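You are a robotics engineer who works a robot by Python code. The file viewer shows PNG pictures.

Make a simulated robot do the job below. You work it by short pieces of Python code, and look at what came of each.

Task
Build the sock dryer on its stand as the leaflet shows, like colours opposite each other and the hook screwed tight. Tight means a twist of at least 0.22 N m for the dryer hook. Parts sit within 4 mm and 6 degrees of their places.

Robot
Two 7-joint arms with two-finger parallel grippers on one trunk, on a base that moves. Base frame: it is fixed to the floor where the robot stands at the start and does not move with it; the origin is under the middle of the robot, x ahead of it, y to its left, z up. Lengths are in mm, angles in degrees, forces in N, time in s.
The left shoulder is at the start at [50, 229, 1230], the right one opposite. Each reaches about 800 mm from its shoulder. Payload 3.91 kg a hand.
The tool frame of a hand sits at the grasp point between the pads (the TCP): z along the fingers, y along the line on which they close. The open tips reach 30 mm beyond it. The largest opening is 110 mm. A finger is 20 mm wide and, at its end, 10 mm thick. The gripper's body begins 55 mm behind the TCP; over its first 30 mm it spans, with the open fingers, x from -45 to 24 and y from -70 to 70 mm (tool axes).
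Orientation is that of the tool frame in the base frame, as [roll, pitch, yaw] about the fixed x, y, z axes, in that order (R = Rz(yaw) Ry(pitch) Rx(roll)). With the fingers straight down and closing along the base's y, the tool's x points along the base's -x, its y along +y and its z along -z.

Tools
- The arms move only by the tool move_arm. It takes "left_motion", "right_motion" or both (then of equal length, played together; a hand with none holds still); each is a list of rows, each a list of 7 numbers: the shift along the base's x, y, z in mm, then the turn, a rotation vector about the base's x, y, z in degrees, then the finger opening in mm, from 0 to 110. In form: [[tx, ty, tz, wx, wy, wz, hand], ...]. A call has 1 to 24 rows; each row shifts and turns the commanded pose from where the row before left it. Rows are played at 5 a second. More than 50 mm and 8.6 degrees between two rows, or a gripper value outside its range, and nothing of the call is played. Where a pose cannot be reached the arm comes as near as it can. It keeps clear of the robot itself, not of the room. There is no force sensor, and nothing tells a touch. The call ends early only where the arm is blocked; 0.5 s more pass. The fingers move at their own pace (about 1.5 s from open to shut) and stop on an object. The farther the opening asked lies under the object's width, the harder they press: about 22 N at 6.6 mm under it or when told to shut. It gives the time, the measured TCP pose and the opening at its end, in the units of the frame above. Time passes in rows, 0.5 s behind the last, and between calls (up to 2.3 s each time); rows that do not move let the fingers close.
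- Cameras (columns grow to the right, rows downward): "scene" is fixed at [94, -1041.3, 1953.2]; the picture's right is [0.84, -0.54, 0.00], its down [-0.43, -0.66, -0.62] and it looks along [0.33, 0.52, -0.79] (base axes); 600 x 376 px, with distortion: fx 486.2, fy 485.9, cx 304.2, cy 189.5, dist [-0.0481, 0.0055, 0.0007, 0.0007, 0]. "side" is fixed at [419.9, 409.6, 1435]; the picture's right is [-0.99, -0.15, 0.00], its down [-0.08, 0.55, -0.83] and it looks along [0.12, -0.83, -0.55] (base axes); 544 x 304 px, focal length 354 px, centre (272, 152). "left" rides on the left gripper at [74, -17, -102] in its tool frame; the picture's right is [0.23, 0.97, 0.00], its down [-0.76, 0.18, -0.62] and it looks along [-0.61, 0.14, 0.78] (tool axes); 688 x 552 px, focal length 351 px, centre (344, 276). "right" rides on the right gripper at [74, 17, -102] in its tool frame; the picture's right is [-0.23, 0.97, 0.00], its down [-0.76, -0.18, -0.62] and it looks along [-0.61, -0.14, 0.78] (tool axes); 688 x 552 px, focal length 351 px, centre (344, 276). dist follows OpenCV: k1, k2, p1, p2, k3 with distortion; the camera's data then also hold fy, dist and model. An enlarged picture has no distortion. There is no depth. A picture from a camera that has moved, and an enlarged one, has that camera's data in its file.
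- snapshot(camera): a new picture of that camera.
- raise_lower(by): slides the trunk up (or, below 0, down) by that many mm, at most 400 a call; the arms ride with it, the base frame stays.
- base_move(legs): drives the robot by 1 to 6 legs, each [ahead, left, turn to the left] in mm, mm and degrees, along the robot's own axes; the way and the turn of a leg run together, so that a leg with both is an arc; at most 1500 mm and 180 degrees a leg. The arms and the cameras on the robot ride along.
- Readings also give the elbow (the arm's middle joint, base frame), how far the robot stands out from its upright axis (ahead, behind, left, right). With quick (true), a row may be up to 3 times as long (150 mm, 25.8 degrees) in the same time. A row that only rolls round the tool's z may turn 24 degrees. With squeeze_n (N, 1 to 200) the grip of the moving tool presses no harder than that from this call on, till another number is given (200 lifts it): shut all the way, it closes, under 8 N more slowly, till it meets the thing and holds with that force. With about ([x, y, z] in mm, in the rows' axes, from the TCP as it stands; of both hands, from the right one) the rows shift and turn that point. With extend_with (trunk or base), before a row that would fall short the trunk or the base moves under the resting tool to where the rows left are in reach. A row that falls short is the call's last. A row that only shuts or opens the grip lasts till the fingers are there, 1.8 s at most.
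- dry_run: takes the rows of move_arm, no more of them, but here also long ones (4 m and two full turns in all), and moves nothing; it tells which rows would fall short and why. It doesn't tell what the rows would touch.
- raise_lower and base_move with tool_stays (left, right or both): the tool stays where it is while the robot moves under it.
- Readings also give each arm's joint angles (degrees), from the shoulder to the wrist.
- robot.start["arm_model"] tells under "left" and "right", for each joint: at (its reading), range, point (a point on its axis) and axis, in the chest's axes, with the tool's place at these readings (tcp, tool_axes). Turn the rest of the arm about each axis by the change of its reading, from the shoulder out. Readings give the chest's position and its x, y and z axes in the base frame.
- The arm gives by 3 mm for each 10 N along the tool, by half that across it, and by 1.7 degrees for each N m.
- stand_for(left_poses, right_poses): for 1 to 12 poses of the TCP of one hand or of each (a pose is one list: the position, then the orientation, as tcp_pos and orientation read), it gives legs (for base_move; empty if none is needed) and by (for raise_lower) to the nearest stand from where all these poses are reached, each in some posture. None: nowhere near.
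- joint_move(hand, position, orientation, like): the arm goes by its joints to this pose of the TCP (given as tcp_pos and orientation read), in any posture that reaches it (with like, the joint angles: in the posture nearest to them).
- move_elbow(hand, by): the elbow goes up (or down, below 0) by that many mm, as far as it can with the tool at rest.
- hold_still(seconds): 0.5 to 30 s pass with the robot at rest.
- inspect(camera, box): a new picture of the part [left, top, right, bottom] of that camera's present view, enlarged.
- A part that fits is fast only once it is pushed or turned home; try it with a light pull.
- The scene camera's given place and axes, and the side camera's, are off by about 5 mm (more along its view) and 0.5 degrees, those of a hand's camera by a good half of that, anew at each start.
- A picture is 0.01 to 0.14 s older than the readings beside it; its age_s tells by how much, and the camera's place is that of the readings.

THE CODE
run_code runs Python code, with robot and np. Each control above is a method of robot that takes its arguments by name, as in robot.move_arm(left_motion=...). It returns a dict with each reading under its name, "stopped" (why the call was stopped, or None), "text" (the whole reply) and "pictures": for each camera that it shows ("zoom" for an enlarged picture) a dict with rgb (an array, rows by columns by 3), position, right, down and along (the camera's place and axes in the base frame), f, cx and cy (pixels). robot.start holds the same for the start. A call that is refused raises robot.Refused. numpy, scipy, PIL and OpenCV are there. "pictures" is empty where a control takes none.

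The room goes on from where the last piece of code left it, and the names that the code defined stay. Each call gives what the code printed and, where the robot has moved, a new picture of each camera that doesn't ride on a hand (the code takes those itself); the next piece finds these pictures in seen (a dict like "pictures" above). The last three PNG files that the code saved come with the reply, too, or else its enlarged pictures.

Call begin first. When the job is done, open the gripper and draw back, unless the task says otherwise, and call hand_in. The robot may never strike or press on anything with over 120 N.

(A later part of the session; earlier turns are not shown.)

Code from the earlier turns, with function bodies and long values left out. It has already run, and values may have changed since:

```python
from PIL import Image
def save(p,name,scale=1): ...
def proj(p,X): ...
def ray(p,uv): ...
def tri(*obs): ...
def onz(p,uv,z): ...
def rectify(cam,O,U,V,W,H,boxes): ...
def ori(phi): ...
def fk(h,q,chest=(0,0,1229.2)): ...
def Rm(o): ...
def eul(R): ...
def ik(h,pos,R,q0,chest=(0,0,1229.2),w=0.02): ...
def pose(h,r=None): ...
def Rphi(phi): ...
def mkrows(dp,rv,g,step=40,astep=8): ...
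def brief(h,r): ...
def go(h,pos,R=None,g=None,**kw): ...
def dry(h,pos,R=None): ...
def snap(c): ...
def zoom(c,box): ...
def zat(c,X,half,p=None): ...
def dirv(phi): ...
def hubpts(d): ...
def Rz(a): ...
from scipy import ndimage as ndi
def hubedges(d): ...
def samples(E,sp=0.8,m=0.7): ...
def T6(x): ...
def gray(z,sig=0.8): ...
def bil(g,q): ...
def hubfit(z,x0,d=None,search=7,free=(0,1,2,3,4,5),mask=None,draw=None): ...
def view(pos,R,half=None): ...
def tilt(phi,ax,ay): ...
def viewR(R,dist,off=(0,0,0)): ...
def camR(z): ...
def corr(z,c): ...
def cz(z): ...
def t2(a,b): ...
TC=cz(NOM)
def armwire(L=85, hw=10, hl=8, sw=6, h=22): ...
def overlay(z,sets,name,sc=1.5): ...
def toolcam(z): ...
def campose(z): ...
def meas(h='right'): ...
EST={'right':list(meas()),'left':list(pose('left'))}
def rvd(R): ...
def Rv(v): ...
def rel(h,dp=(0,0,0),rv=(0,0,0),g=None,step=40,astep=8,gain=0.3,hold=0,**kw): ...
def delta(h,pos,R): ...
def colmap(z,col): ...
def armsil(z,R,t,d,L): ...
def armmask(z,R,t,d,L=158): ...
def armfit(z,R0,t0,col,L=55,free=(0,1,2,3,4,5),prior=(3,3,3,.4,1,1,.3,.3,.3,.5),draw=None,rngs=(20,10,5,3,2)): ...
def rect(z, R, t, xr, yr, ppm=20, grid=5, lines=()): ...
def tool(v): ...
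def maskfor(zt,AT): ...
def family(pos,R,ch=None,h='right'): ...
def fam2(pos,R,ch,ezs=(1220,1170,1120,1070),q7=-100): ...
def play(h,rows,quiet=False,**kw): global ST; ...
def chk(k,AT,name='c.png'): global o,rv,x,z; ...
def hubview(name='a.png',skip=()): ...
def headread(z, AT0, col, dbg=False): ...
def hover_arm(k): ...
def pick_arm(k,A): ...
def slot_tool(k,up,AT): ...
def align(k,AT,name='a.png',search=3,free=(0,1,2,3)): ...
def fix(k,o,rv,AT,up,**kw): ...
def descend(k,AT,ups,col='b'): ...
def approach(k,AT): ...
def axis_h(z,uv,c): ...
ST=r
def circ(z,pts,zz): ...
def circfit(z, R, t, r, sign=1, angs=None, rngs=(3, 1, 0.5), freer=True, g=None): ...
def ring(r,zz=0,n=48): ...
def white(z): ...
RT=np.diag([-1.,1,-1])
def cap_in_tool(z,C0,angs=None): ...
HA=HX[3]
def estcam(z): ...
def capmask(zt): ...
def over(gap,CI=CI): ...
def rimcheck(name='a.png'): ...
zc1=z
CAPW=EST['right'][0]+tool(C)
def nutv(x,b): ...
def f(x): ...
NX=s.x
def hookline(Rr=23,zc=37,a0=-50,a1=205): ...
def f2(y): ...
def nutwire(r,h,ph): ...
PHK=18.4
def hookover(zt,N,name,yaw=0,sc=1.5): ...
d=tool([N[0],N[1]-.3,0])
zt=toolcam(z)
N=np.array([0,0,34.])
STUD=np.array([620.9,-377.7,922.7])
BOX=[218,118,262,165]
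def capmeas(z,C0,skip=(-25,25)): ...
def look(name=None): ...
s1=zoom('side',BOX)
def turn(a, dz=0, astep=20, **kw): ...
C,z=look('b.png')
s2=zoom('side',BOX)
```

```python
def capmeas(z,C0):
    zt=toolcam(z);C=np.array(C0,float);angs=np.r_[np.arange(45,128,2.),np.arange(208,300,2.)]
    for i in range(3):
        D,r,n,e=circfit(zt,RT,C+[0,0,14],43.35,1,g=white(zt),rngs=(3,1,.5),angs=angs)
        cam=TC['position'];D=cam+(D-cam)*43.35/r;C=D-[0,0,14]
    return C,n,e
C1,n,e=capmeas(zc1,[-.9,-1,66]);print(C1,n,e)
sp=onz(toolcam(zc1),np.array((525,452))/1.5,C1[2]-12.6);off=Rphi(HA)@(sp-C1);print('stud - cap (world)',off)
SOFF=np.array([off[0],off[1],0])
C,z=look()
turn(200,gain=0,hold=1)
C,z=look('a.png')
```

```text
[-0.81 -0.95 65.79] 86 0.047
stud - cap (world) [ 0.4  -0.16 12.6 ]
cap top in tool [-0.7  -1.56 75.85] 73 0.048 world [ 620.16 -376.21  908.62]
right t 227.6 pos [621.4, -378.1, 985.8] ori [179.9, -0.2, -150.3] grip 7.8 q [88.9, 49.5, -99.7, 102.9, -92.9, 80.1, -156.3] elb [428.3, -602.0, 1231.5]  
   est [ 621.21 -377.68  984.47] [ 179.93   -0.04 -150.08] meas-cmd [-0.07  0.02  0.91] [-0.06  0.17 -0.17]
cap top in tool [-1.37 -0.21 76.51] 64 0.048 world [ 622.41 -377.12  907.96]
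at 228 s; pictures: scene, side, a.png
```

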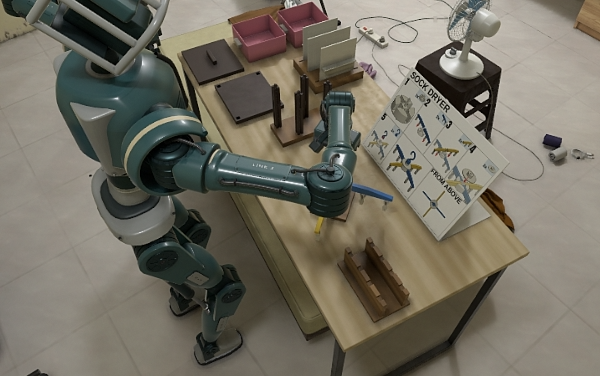

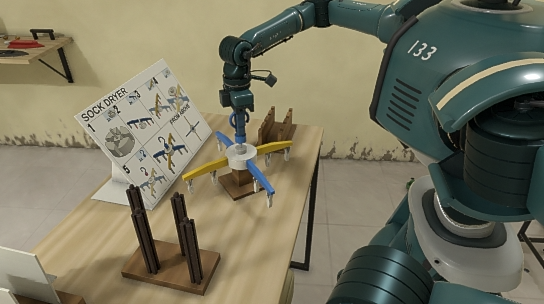

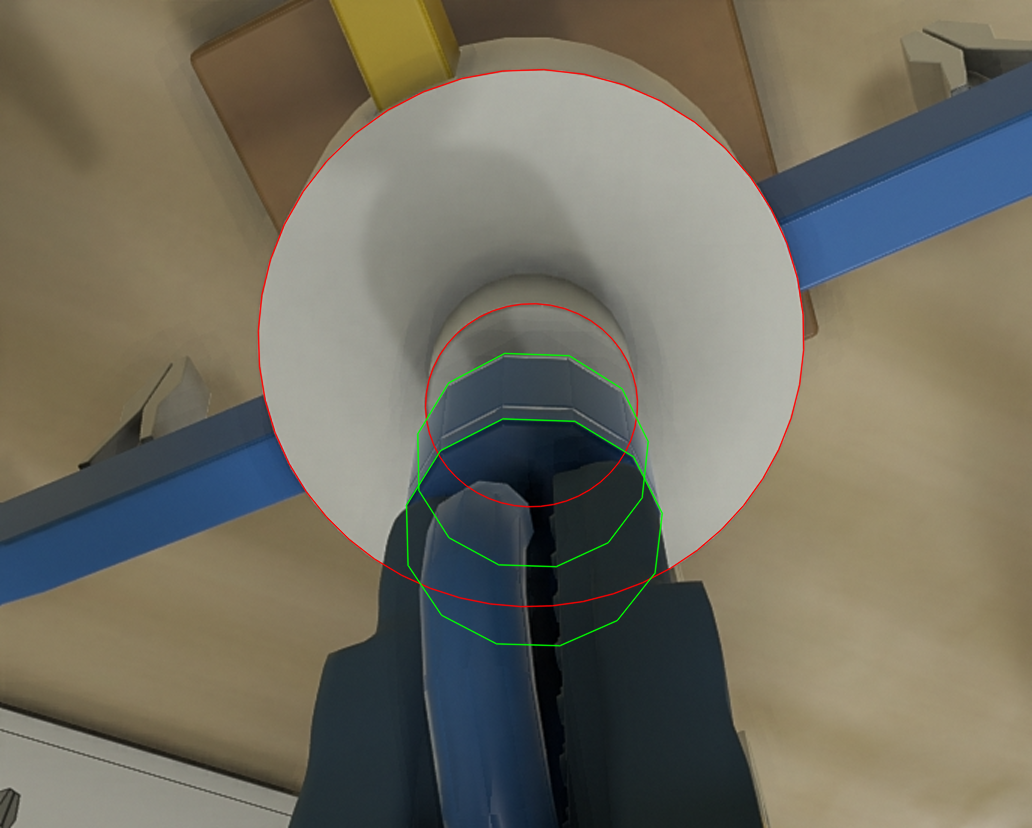

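```python
def sideplane(z,c=STUD,zr=(-45,45),yr=(-45,45),ppm=10):
    v=c-z['position'];v[2]=0;v/=np.linalg.norm(v);rt=np.cross(v,[0,0,1.]);R=np.c_[[0,0,-1.],rt,np.cross([0,0,-1.],rt)]
    return rect(z,R,c,zr,yr,ppm),rt
rel('right',(0.6,0.3,-4.5),step=2,gain=0,hold=1)
C,z=look()
sz=zoom('side',BOX);im,rt=sideplane(sz,zr=(-40,45),yr=(-55,55));print(rt);Image.fromarray(im).save('a.png')
```

```text
right t 228.4 pos [622.3, -379.0, 979.4] ori [180.0, -0.2, -150.3] grip 7.8 q [88.5, 49.4, -99.9, 102.7, -93.3, 79.6, -156.2] elb [429.7, -605.4, 1227.3]  
   est [ 621.81 -377.38  979.97] [ 179.93   -0.04 -150.08] meas-cmd [-0.33 -1.35  0.42] [-0.1   0.1  -0.19]
cap top in tool [-0.73  0.67 71.79] 64 0.062 world [ 622.02 -376.39  908.18]
[-0.97 -0.25  0.  ]
at 228 s; pictures: scene, side, a.png
```

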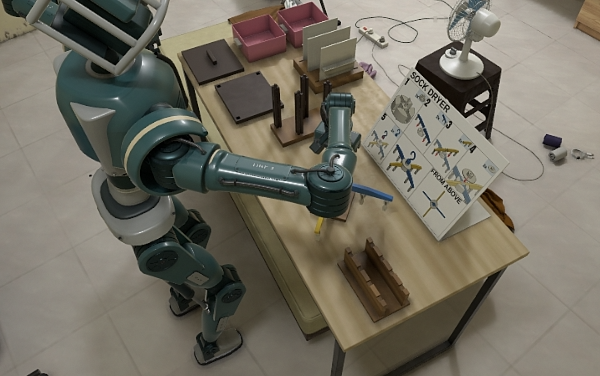

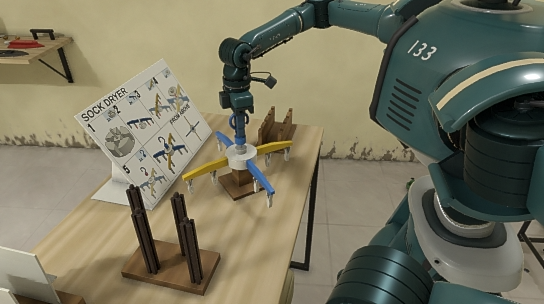

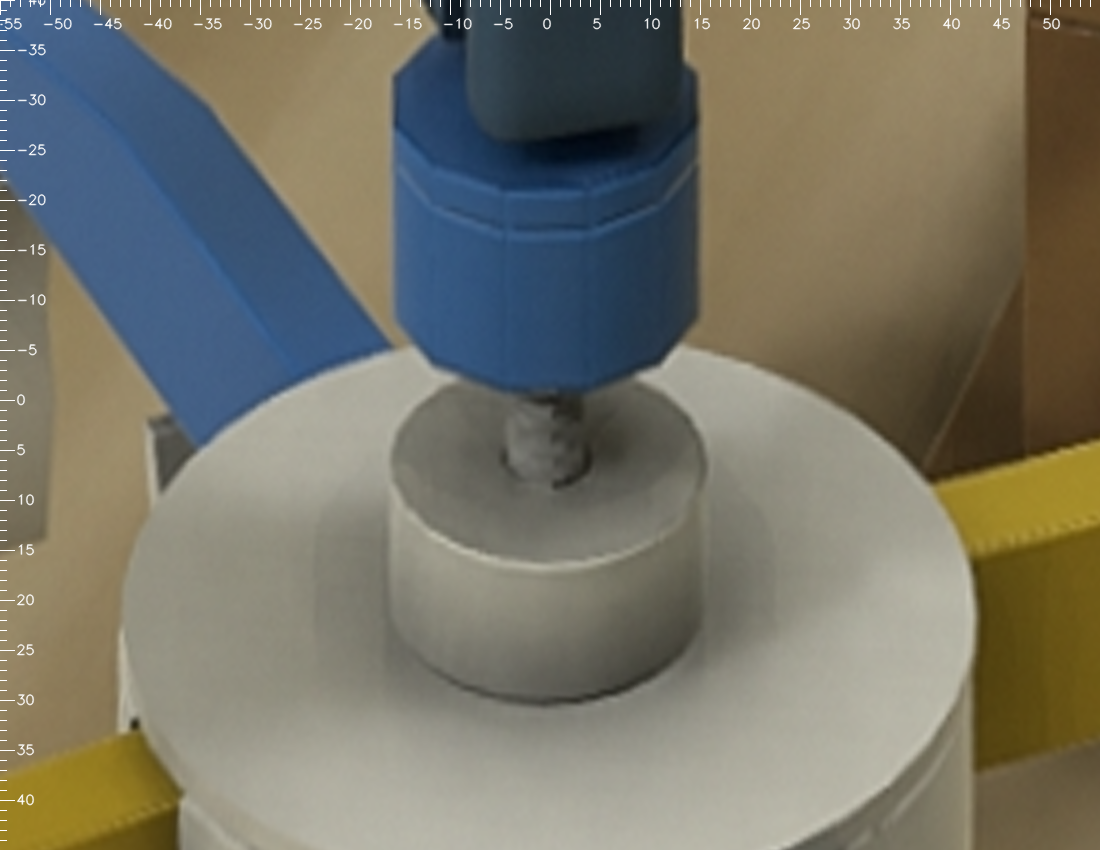

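```python
def gapside(show=False):
    sz=zoom('side',BOX);im,rt=sideplane(sz,zr=(-40,35),yr=(-25,25));return im
ims=[]
for d in ([-.1,.5,-4],[0,0,-2],[0,0,-2]):
    rel('right',d,step=1,gain=0,hold=1);C,z=look();ims.append(gapside())
Image.fromarray(np.hstack(ims)).save('a.png')
hookover(toolcam(z),N,'b.png')
```

```text
right t 229.7 pos [622.7, -377.3, 977.0] ori [179.9, -0.2, -150.3] grip 7.8 q [88.0, 49.0, -100.2, 102.4, -93.7, 79.0, -156.1] elb [434.4, -604.5, 1225.7]  
   est [ 621.71 -376.88  975.97] [ 179.93   -0.04 -150.08] meas-cmd [ 0.47 -0.15  0.66] [-0.06  0.13 -0.23]
cap top in tool [-0.07 -0.37 67.8 ] 64 0.05 world [ 621.87 -377.11  908.17]
right t 230.5 pos [621.5, -377.0, 974.4] ori [179.9, -0.2, -150.3] grip 7.8 q [87.8, 49.0, -100.3, 102.3, -93.9, 78.8, -156.1] elb [432.3, -602.0, 1224.0]  
   est [ 621.71 -376.88  973.97] [ 179.93   -0.04 -150.08] meas-cmd [-0.09  0.38  0.48] [ 0.    0.13 -0.2 ]
cap top in tool [-0.09 -0.32 65.65] 64 0.049 world [ 621.87 -377.06  908.31]
right t 231.2 pos [621.3, -377.4, 972.4] ori [180.0, -0.2, -150.4] grip 7.8 q [87.5, 49.0, -100.4, 102.3, -94.2, 78.5, -156.0] elb [430.6, -601.6, 1225.6]  
   est [ 621.71 -376.88  971.97] [ 179.93   -0.04 -150.08] meas-cmd [-0.93 -0.47  0.24] [-0.12  0.08 -0.27]
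cap top in tool [-0.39 -0.01 63.23] 64 0.048 world [ 621.98 -376.65  908.74]
at 231 s; pictures: scene, side, a.png, b.png
```

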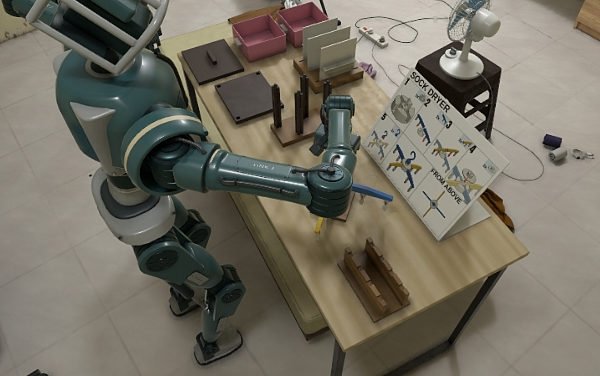

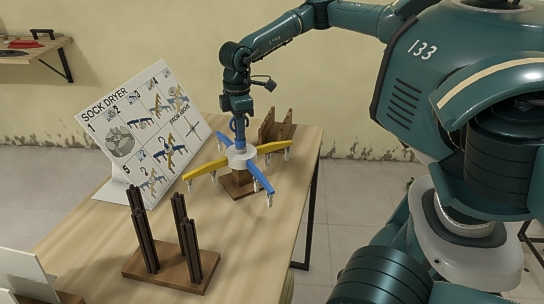

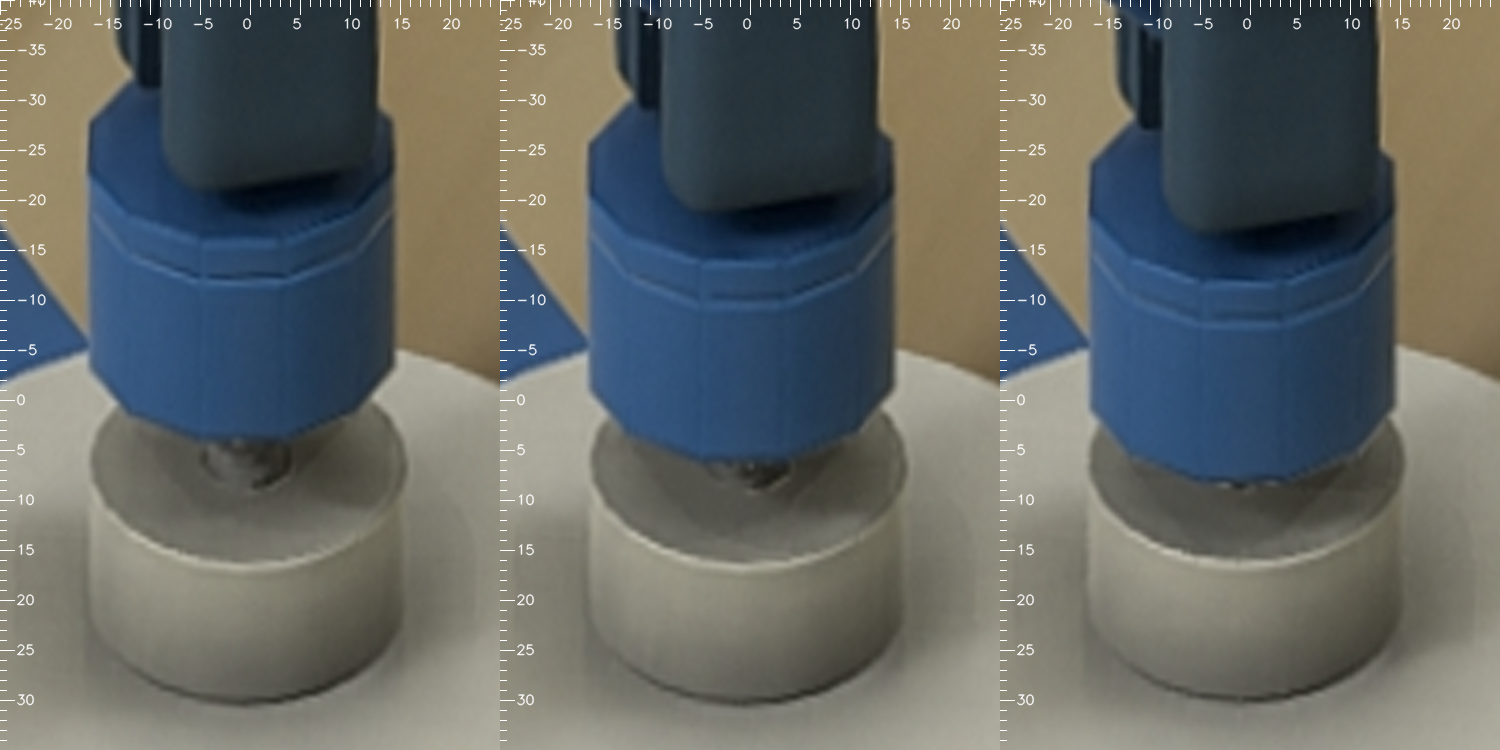

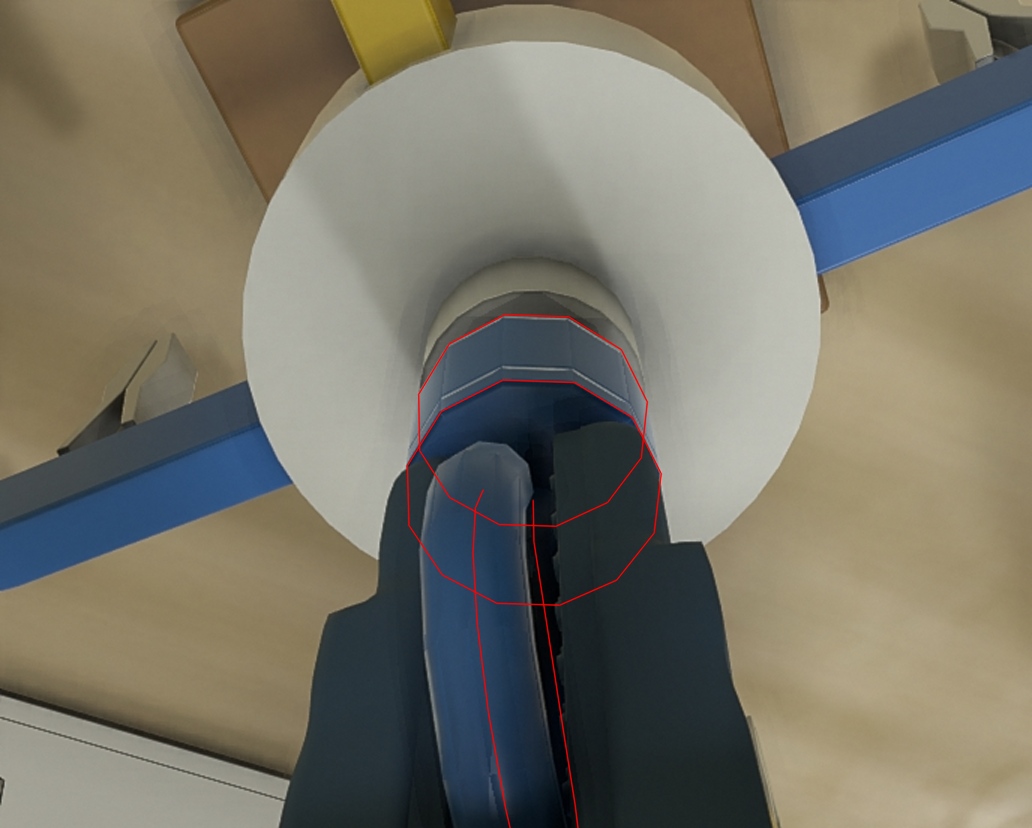

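```python
ims=[];zprev=C[2]
for i in range(3):
    rel('right',(0,0,-1.5),step=.75,gain=0,hold=1);C,z=look();ims.append(gapside())
    if zprev-C[2]<0.7: break
    zprev=C[2]
Image.fromarray(np.hstack(ims)).save('a.png')
hookover(toolcam(z),N,'b.png')
```

```text
right t 232.0 pos [621.7, -377.0, 972.4] ori [-179.9, -0.2, -150.3] grip 7.8 q [87.5, 48.8, -100.4, 102.1, -94.2, 78.6, -156.1] elb [433.1, -602.9, 1224.9]  
   est [ 621.71 -376.88  970.47] [ 179.93   -0.04 -150.08] meas-cmd [-0.56 -0.05  1.76] [-0.19  0.07 -0.2 ]
cap top in tool [-0.34  0.14 62.94] 64 0.046 world [ 621.86 -376.55  907.53]
at 232 s; pictures: scene, side, a.png, b.png
```

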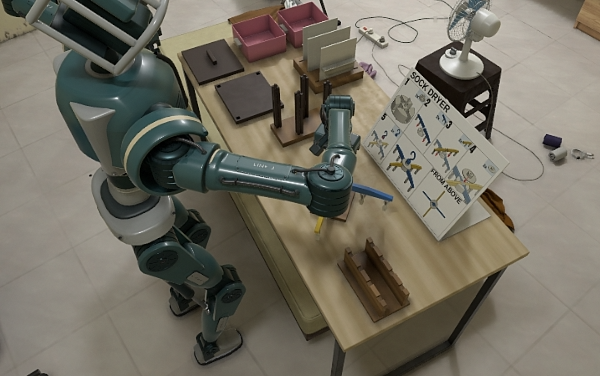

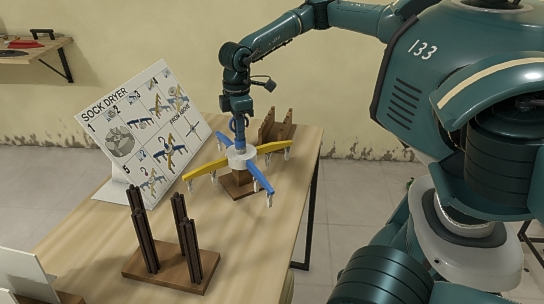

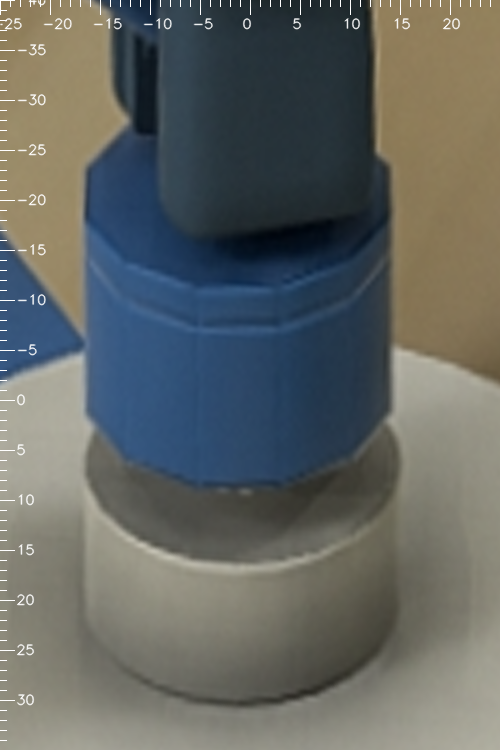

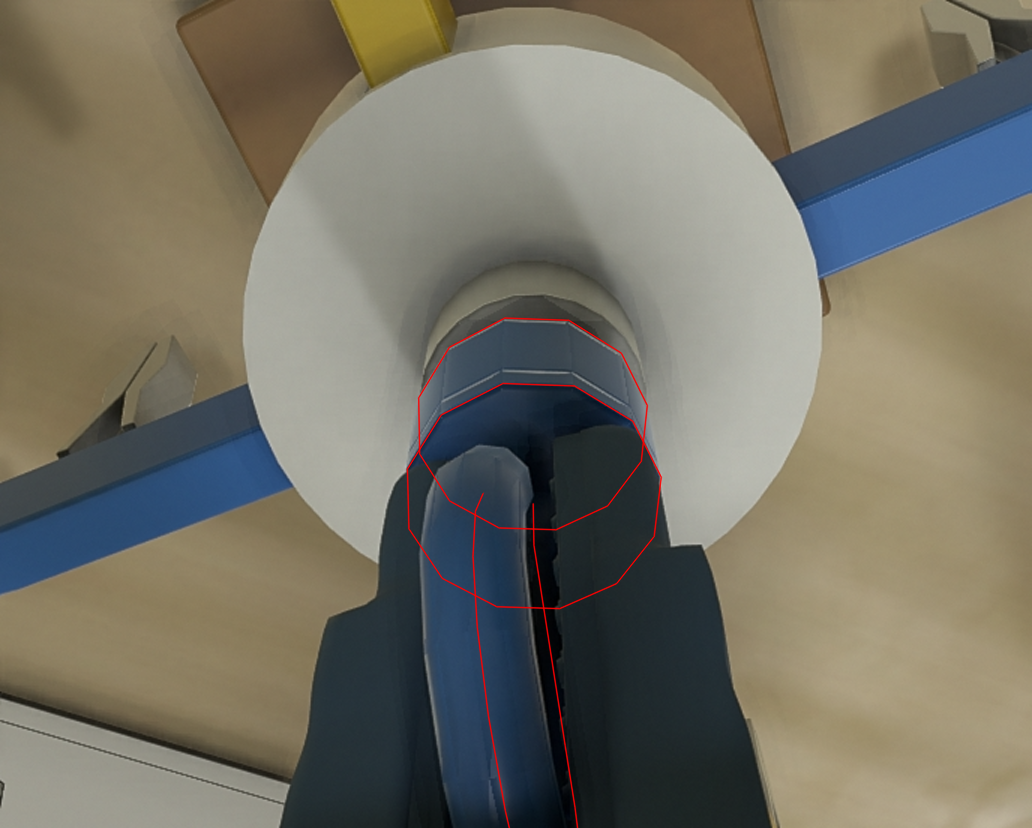

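```python
def sidemeas():
    sz=zoom('side',BOX);v=STUD-sz['position'];v[2]=0;v/=np.linalg.norm(v);rt=np.cross(v,[0,0,1.]);R=np.c_[[0,0,-1.],rt,np.cross([0,0,-1.],rt)]
    im=rect(sz,R,STUD,(-20,35),(-25,25),10,grid=0).astype(float)
    b=(im[...,2]-im[...,0])/(im.sum(2)+30);col=b[:,215:275].mean(1);i=(-ndi.gaussian_filter1d(col,2,order=1))[200:].argmax()+200
    g=im.mean(2)[:,215:275].mean(1);j=(-ndi.gaussian_filter1d(-g,2,order=1))[470:530].argmax()+470
    row=b[i-130:i-100].mean(0);d=ndi.gaussian_filter1d(row,2,order=1)
    # tip of the near blue arm, for the dryer's heading
    tz=zoom('side',[255,178,285,198]);a=tz['rgb'].astype(float);m=((a[...,2]-a[...,0])/(a.sum(2)+30))>.12
    ys,xs=np.nonzero(m);k=ys>ys.max()-45;tip=onz(tz,(xs[k].mean(),ys[k].mean()),872)
    hd=np.degrees(np.arctan2(tip[1]-STUD[1],tip[0]-STUD[0]))
    print('nut bottom',i/10-20,'boss foot',j/10-20,'gap',round((j-i)/10-13.7,1),'nut centre',(d.argmax()+d.argmin())/20-25,'arm tip',tip[:2],'heading',round(hd,2))
    return rect(sz,R,STUD,(-40,35),(-25,25),10)
ims=[sidemeas()]
for i in range(2):
    turn(-90,dz=-.5,astep=10,gain=0,hold=1);C,z=look();ims.append(sidemeas())
Image.fromarray(np.hstack(ims)).save('a.png')
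hookover(toolcam(z),N,'b.png')
```

```text
nut bottom 8.600000000000001 boss foot 30.6 gap 8.3 nut centre -1.3500000000000014 arm tip [ 518.49 -250.63] heading 128.87
right t 234.4 pos [621.5, -377.6, 971.7] ori [-179.9, 0.0, 119.7] grip 7.8 q [86.6, 49.0, -99.6, 102.1, -94.7, 78.7, -66.2] elb [434.1, -601.0, 1222.1]  
   est [ 621.71 -376.88  969.97] [-179.96   -0.07  119.92] meas-cmd [-0.06 -1.11  1.19] [-0.08 -0.02 -0.24]
cap top in tool [-0.11 -0.59 62.35] 88 0.049 world [ 621.18 -377.23  907.62]
nut bottom 8.8 boss foot 30.4 gap 7.9 nut centre -1.0 arm tip [ 520.93 -249.28] heading 127.9
right t 236.7 pos [621.8, -377.6, 971.2] ori [180.0, 0.1, 29.6] grip 7.8 q [85.0, 49.1, -97.4, 102.0, -95.5, 80.0, 23.7] elb [429.4, -602.5, 1217.7]  
   est [ 621.71 -376.88  969.47] [-179.93    0.04   29.92] meas-cmd [-0.08 -0.42  1.35] [-0.09 -0.03 -0.28]
cap top in tool [-0.96 -0.78 61.97] 68 0.059 world [ 620.41 -376.64  907.5 ]
nut bottom 9.5 boss foot 30.5 gap 7.3 nut centre -0.75 arm tip [ 521.85 -247.88] heading 127.34
at 237 s; pictures: scene, side, a.png, b.png
```

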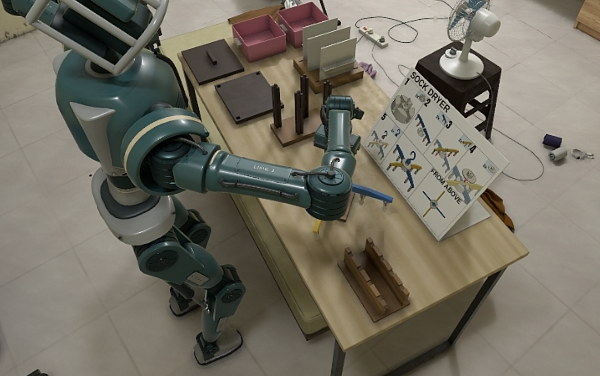

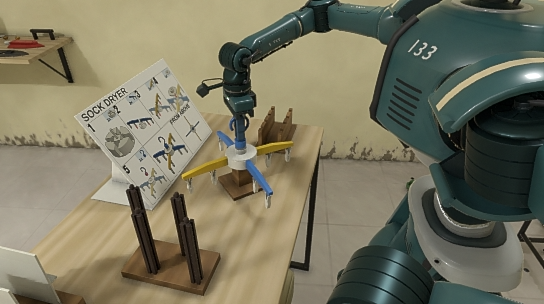

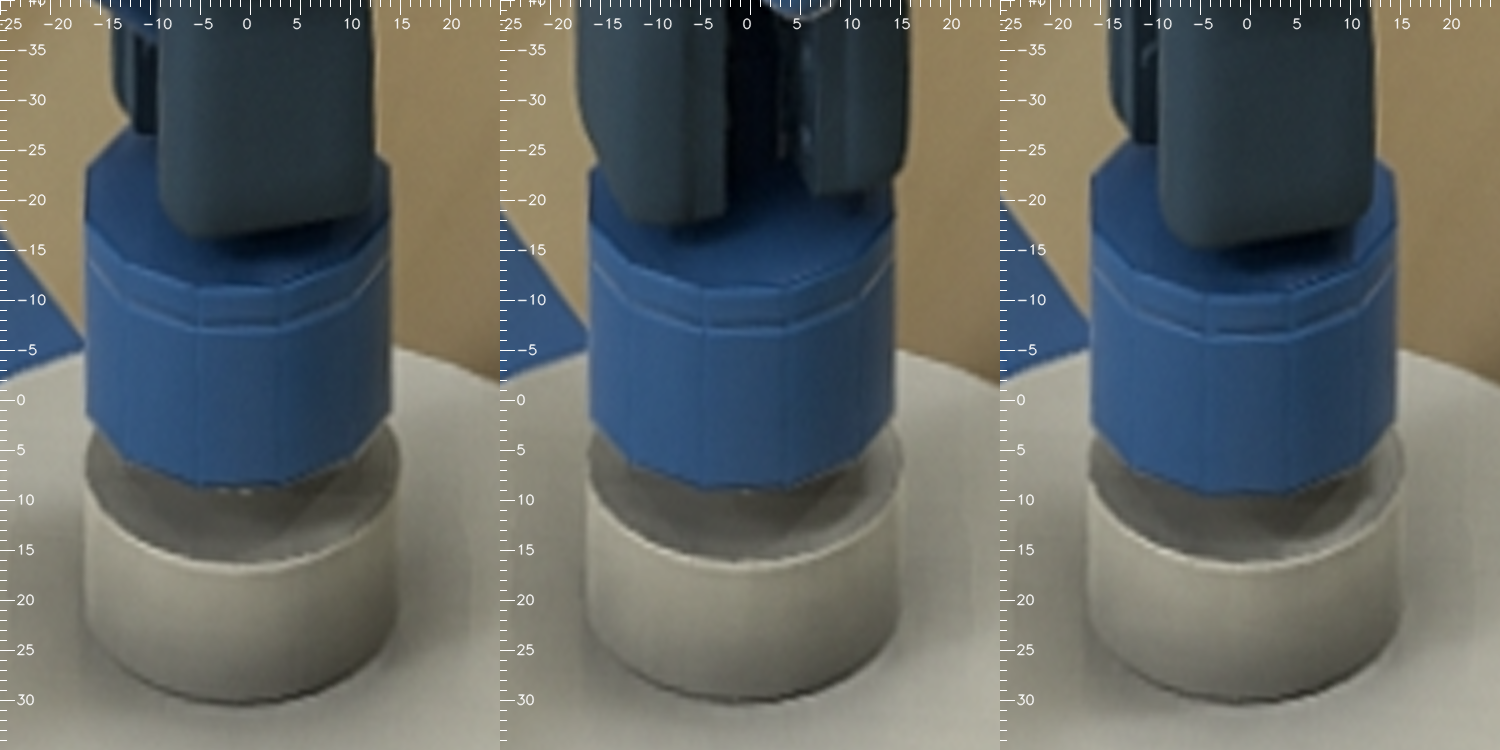

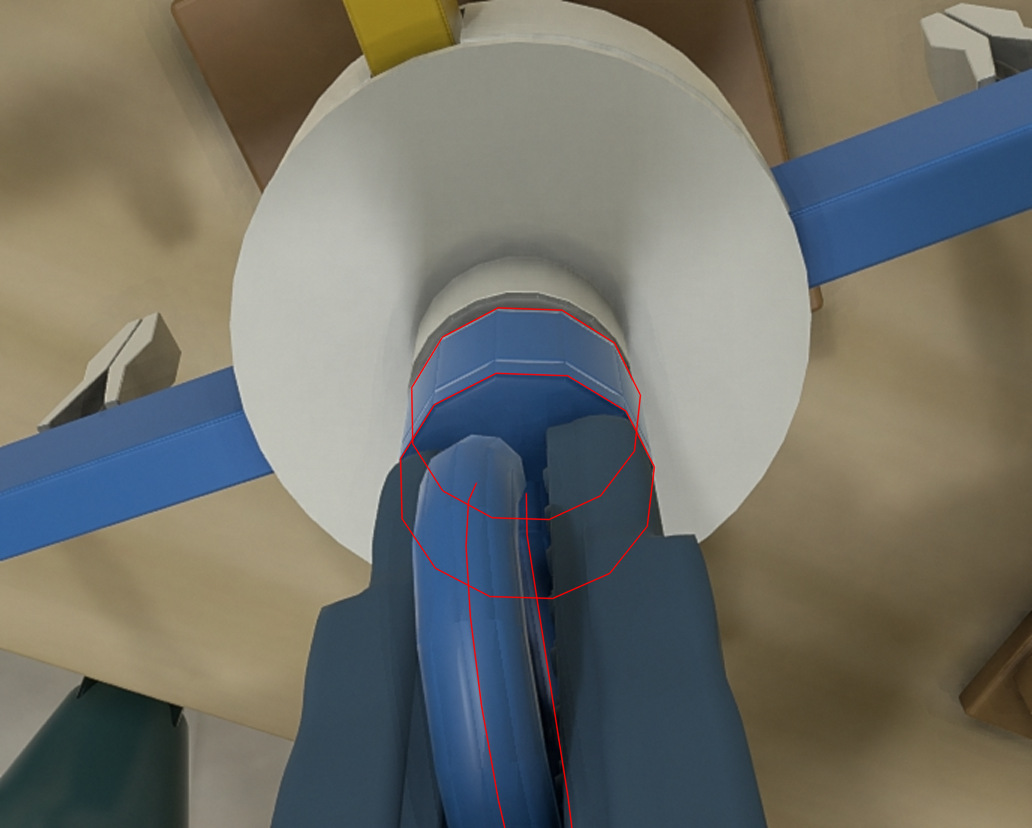

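```python
rel('right',(0,0,1.2),gain=0,quiet=True)
rel('right',g=74,gain=0,hold=1)
C,z=look();a=sidemeas()
turn(180,astep=20,gain=0,hold=1)
C,z=look();b=sidemeas()
Image.fromarray(np.hstack([a,b])).save('a.png')
hookover(toolcam(z),N,'b.png',yaw=180)
save(zoom('side',[200,95,290,200]),'c.png',2)
```

```text
right t 238.4 pos [622.0, -377.4, 970.2] ori [-179.9, 0.0, 29.7] grip 74.5 q [84.9, 49.2, -97.3, 102.1, -95.6, 79.8, 23.7] elb [429.6, -604.0, 1215.4]  
   est [ 621.71 -376.88  970.67] [-179.93    0.04   29.92] meas-cmd [-1.06 -0.89 -0.39] [ 0.08  0.   -0.26]
cap top in tool [-1.15 -0.49 61.6 ] 68 0.058 world [ 620.4  -376.99  909.07]
nut bottom 9.399999999999999 boss foot 30.4 gap 7.3 nut centre -8.2 arm tip [ 521.93 -248.05] heading 127.36
right t 240.9 pos [622.6, -377.1, 970.8] ori [179.9, 0.0, -150.2] grip 74.5 q [88.5, 48.9, -102.0, 102.3, -93.8, 77.3, -156.2] elb [430.5, -600.1, 1226.3]  
   est [ 621.71 -376.88  970.67] [ 179.93   -0.04 -150.08] meas-cmd [ 0.07 -0.25 -0.58] [ 0.05 -0.03 -0.1 ]
cap top in tool [ 0.11 -0.81 62.08] 64 0.055 world [ 621.94 -377.59  908.59]
nut bottom 9.399999999999999 boss foot 30.5 gap 7.4 nut centre 3.25 arm tip [ 521.94 -248.04] heading 127.35
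at 241 s; pictures: scene, side, a.png, b.png, c.png
```

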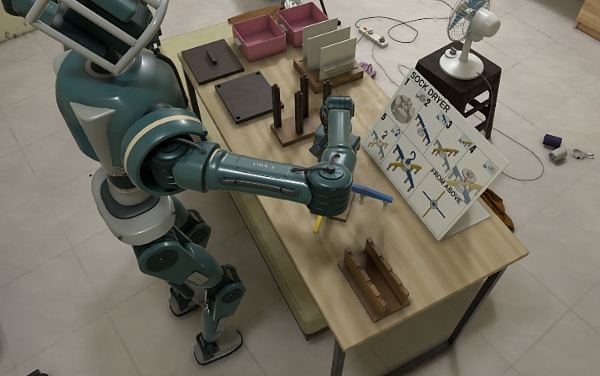

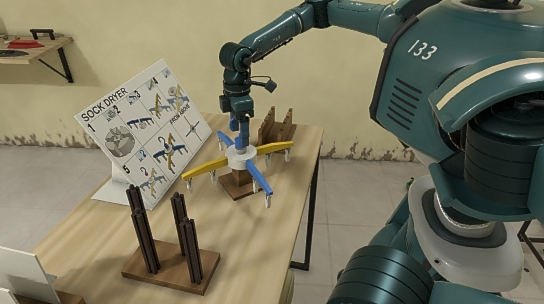

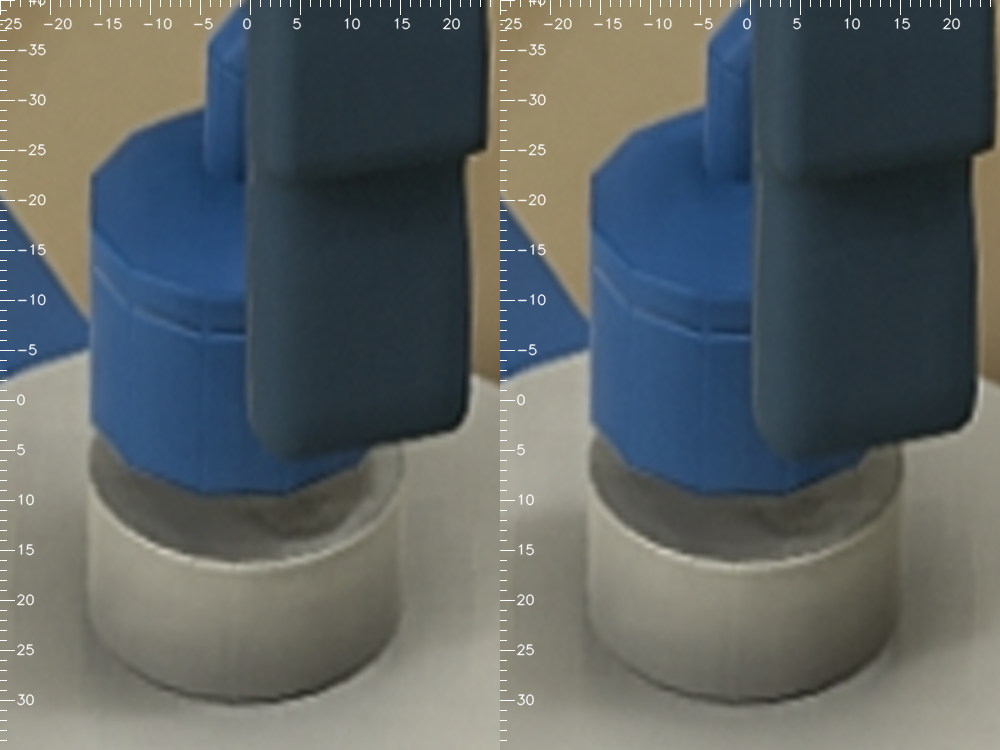

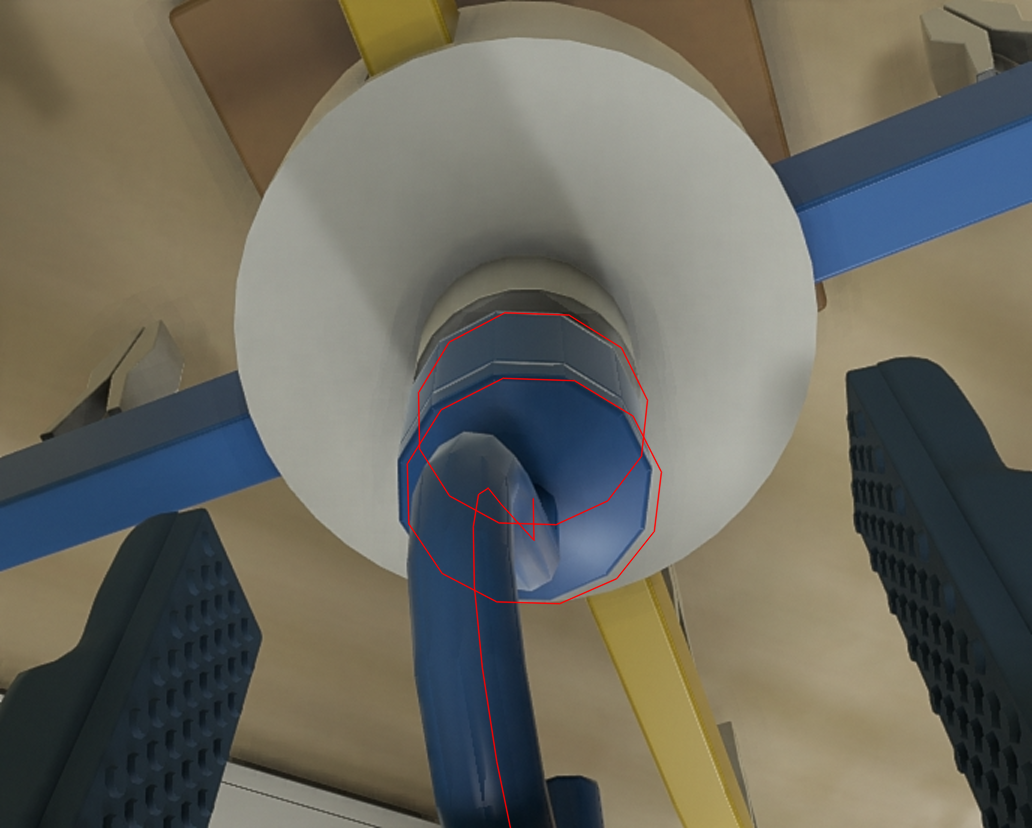

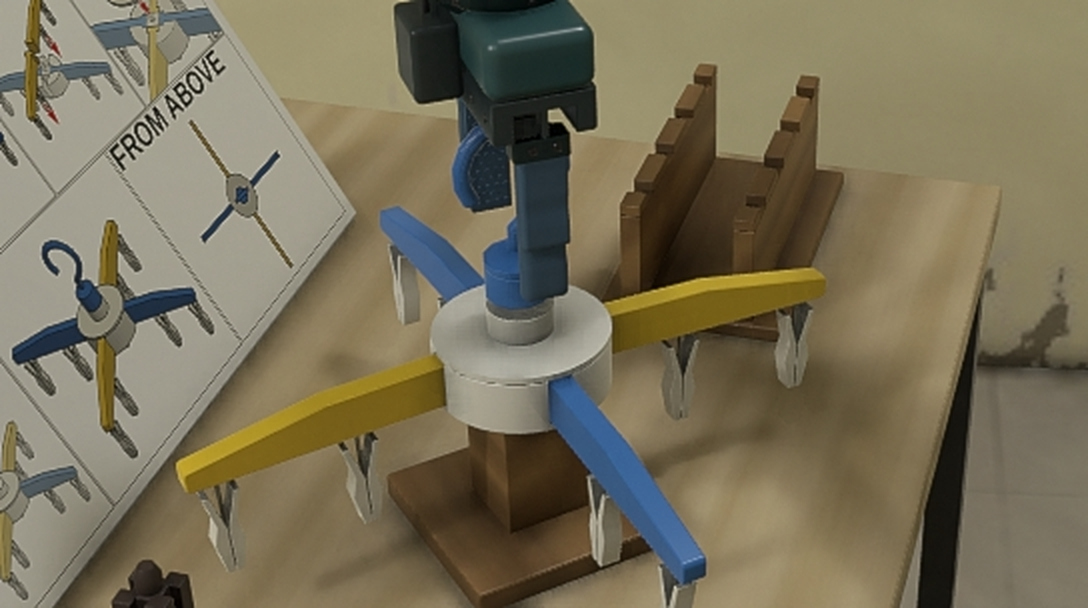

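```python
def regrip():
    C,z=look()
    e=np.array([C[0]+.25,C[1]+.15,0])*.7
    if np.linalg.norm(e)>.3: rel('right',tool(e),gain=0,quiet=True)
    rel('right',g=16,gain=0,quiet=True)
    rel('right',g=0,gain=0,quiet=True)
def back(a=180):
    rel('right',g=74,gain=0,quiet=True)
    assert ST['right_grip_width']>70
    turn(a,astep=20,gain=0,hold=1,quiet=True)
ims=[]
for i in range(2):
    regrip()
    turn(-180,dz=-1.0,astep=12,gain=0,hold=1);C,z=look();ims.append(sidemeas())
    hookover(toolcam(z),N,'b.png',yaw=180*(i+1))
    back()
Image.fromarray(np.hstack(ims)).save('a.png')
```

```text
cap top in tool [ 0.1  -0.81 62.12] 64 0.055 world [ 621.96 -377.59  908.54]
right t 246.7 pos [620.6, -376.2, 970.2] ori [179.8, 0.0, 29.6] grip 7.7 q [85.2, 49.2, -97.9, 102.3, -95.8, 79.5, 24.1] elb [427.0, -603.1, 1215.9]  
   est [ 621.74 -377.4   969.67] [-179.93    0.04   29.92] meas-cmd [-0.82  0.38  0.43] [-0.17 -0.18 -0.35]
cap top in tool [-0.62 -0.79 60.99] 69 0.05 world [ 620.72 -376.98  908.68]
nut bottom 10.5 boss foot 30.4 gap 6.2 nut centre -0.75 arm tip [ 522.61 -247.48] heading 127.04
cap top in tool [-0.43 -0.19 59.68] 64 0.054 world [ 622.12 -377.31  909.99]
right t 255.9 pos [621.3, -377.4, 969.4] ori [180.0, 0.0, 30.0] grip 7.8 q [85.2, 49.2, -97.9, 102.1, -95.6, 79.5, 23.4] elb [430.2, -601.6, 1216.9]  
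   est [ 621.74 -377.4   968.67] [-179.93    0.04   29.92] meas-cmd [-0.74  0.39  0.47] [-0.08 -0.06  0.11]
cap top in tool [-0.91 -1.02 59.95] 68 0.043 world [ 620.36 -376.93  908.72]
nut bottom 11.5 boss foot 30.5 gap 5.3 nut centre -0.6499999999999986 arm tip [ 522.77 -247.22] heading 126.95
at 260 s; pictures: scene, side, b.png, a.png
```

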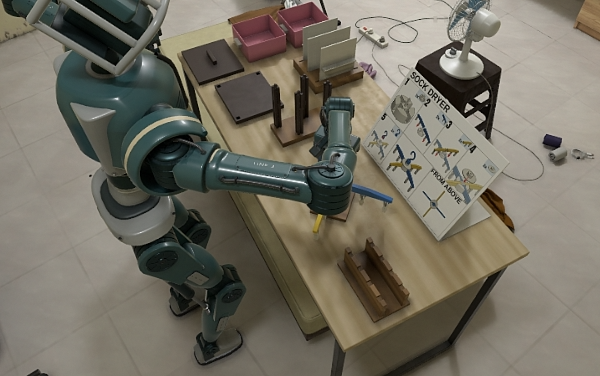

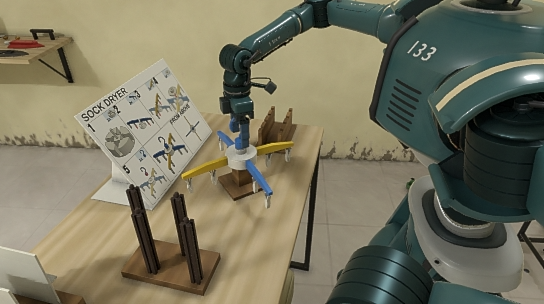

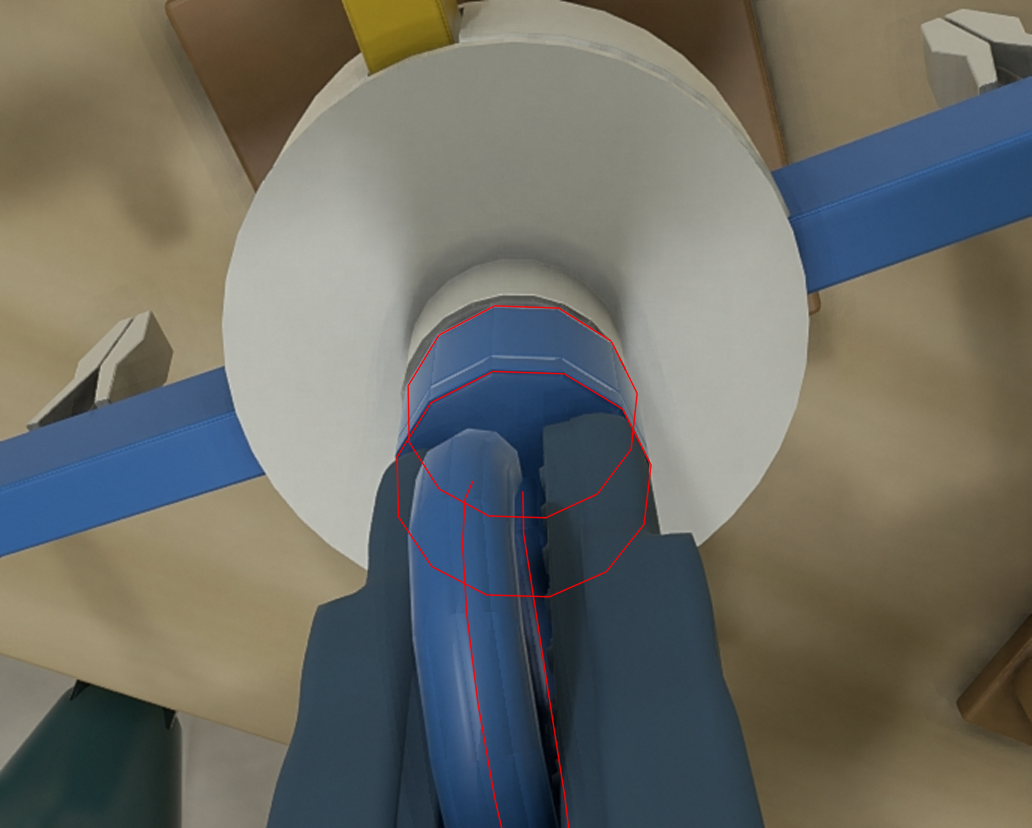

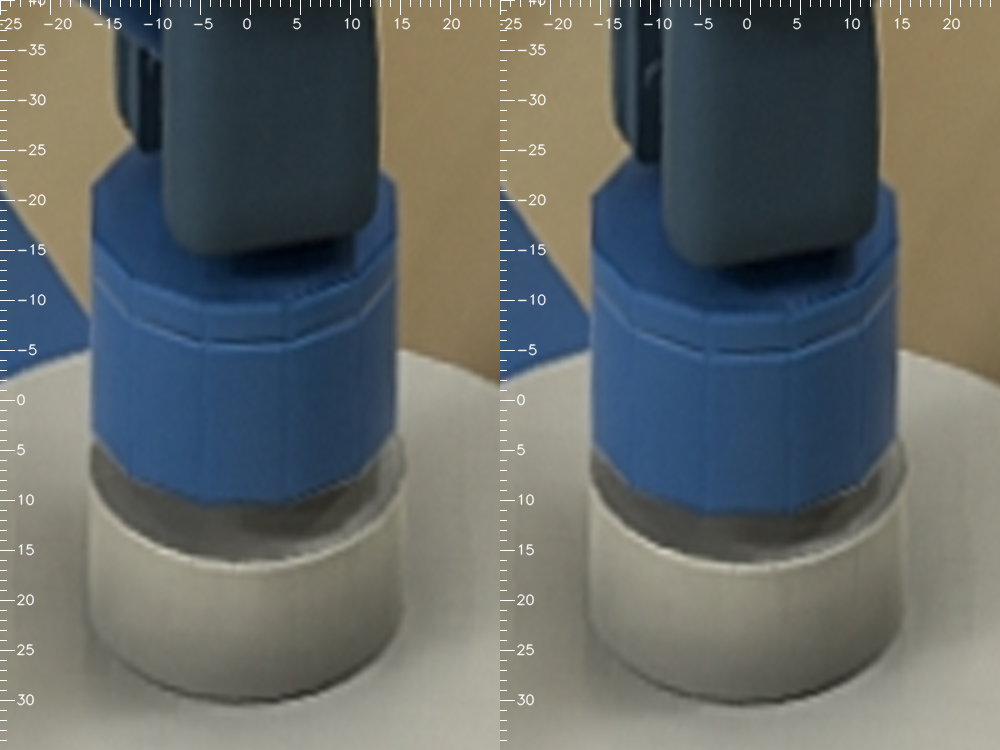

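```python
ims=[]
for i in range(4):
    regrip()
    turn(-180,dz=-1.0,astep=12,gain=0,hold=1);C,z=look();ims.append(sidemeas())
    if ST['right_grip_width']>8.4: print('grip opened');break
    hookover(toolcam(z),N,'b.png',yaw=180*(i+1))
    back()
Image.fromarray(np.hstack(ims[-3:])).save('a.png')
```

```text
cap top in tool [-0.58 -0.32 57.66] 64 0.08 world [ 622.33 -377.35  911.01]
right t 265.2 pos [622.1, -377.0, 967.6] ori [-179.9, -0.2, 30.1] grip 7.9 q [85.1, 49.2, -98.3, 102.0, -95.7, 78.9, 23.2] elb [430.0, -603.4, 1216.5]  
   est [ 621.74 -377.4   967.67] [-179.93    0.04   29.92] meas-cmd [-0.24  0.05  0.29] [ 0.1  -0.19  0.23]
cap top in tool [-0.57 -1.02 58.94] 68 0.043 world [ 620.66 -376.76  908.73]
nut bottom 12.399999999999999 boss foot 30.6 gap 4.5 nut centre -0.75 arm tip [ 522.42 -247.76] heading 127.16
cap top in tool [-0.27  0.21 55.82] 64 0.063 world [ 621.79 -377.04  911.85]
right t 274.3 pos [622.3, -377.9, 967.8] ori [180.0, 0.0, 29.8] grip 7.6 q [85.2, 49.2, -98.3, 102.1, -95.6, 79.0, 23.5] elb [429.5, -604.1, 1213.9]  
   est [ 621.74 -377.4   966.67] [-179.93    0.04   29.92] meas-cmd [-0.18 -0.27  0.61] [-0.06 -0.13 -0.04]
cap top in tool [ 0.14 -0.62 57.74] 65 0.068 world [ 621.47 -376.76  908.93]
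nut bottom 13.399999999999999 boss foot 30.299999999999997 gap 3.2 nut centre -0.8000000000000007 arm tip [ 523.39 -246.85] heading 126.69
cap top in tool [-0.73  0.07 53.51] 64 0.059 world [ 622.27 -376.94  913.16]
right t 284.6 pos [621.6, -377.6, 965.5] ori [180.0, -0.3, 30.0] grip 7.8 q [85.6, 49.3, -98.6, 102.2, -95.4, 78.8, 23.5] elb [431.0, -602.0, 1214.3]  
   est [ 621.95 -377.1   965.67] [-179.93    0.04   29.92] meas-cmd [-0.71 -0.69 -0.26] [ 0.07 -0.27 -0.  ]
cap top in tool [-0.21 -0.51 56.69] 64 0.072 world [ 621.45 -376.73  908.98]
nut bottom 14.399999999999999 boss foot 30.299999999999997 gap 2.2 nut centre -0.75 arm tip [ 522.87 -247.43] heading 126.96
cap top in tool [-0.61 -0.28 52.87] 64 0.059 world [ 622.56 -377.    912.8 ]
right t 293.8 pos [620.3, -378.4, 964.1] ori [-180.0, -0.1, 30.3] grip 7.8 q [85.3, 49.3, -98.7, 102.1, -95.6, 78.7, 23.1] elb [430.7, -603.0, 1212.9]  
   est [ 621.95 -377.1   964.67] [-179.93    0.04   29.92] meas-cmd [-1.68 -1.57 -0.32] [ 0.01 -0.15  0.36]
cap top in tool [ 0.59 -0.35 55.65] 64 0.079 world [ 622.22 -376.46  909.02]
nut bottom 15.399999999999999 boss foot 30.200000000000003 gap 1.1 nut centre -0.8999999999999986 arm tip [ 522.74 -247.49] heading 127.01
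at 298 s; pictures: scene, side, b.png, a.png
```

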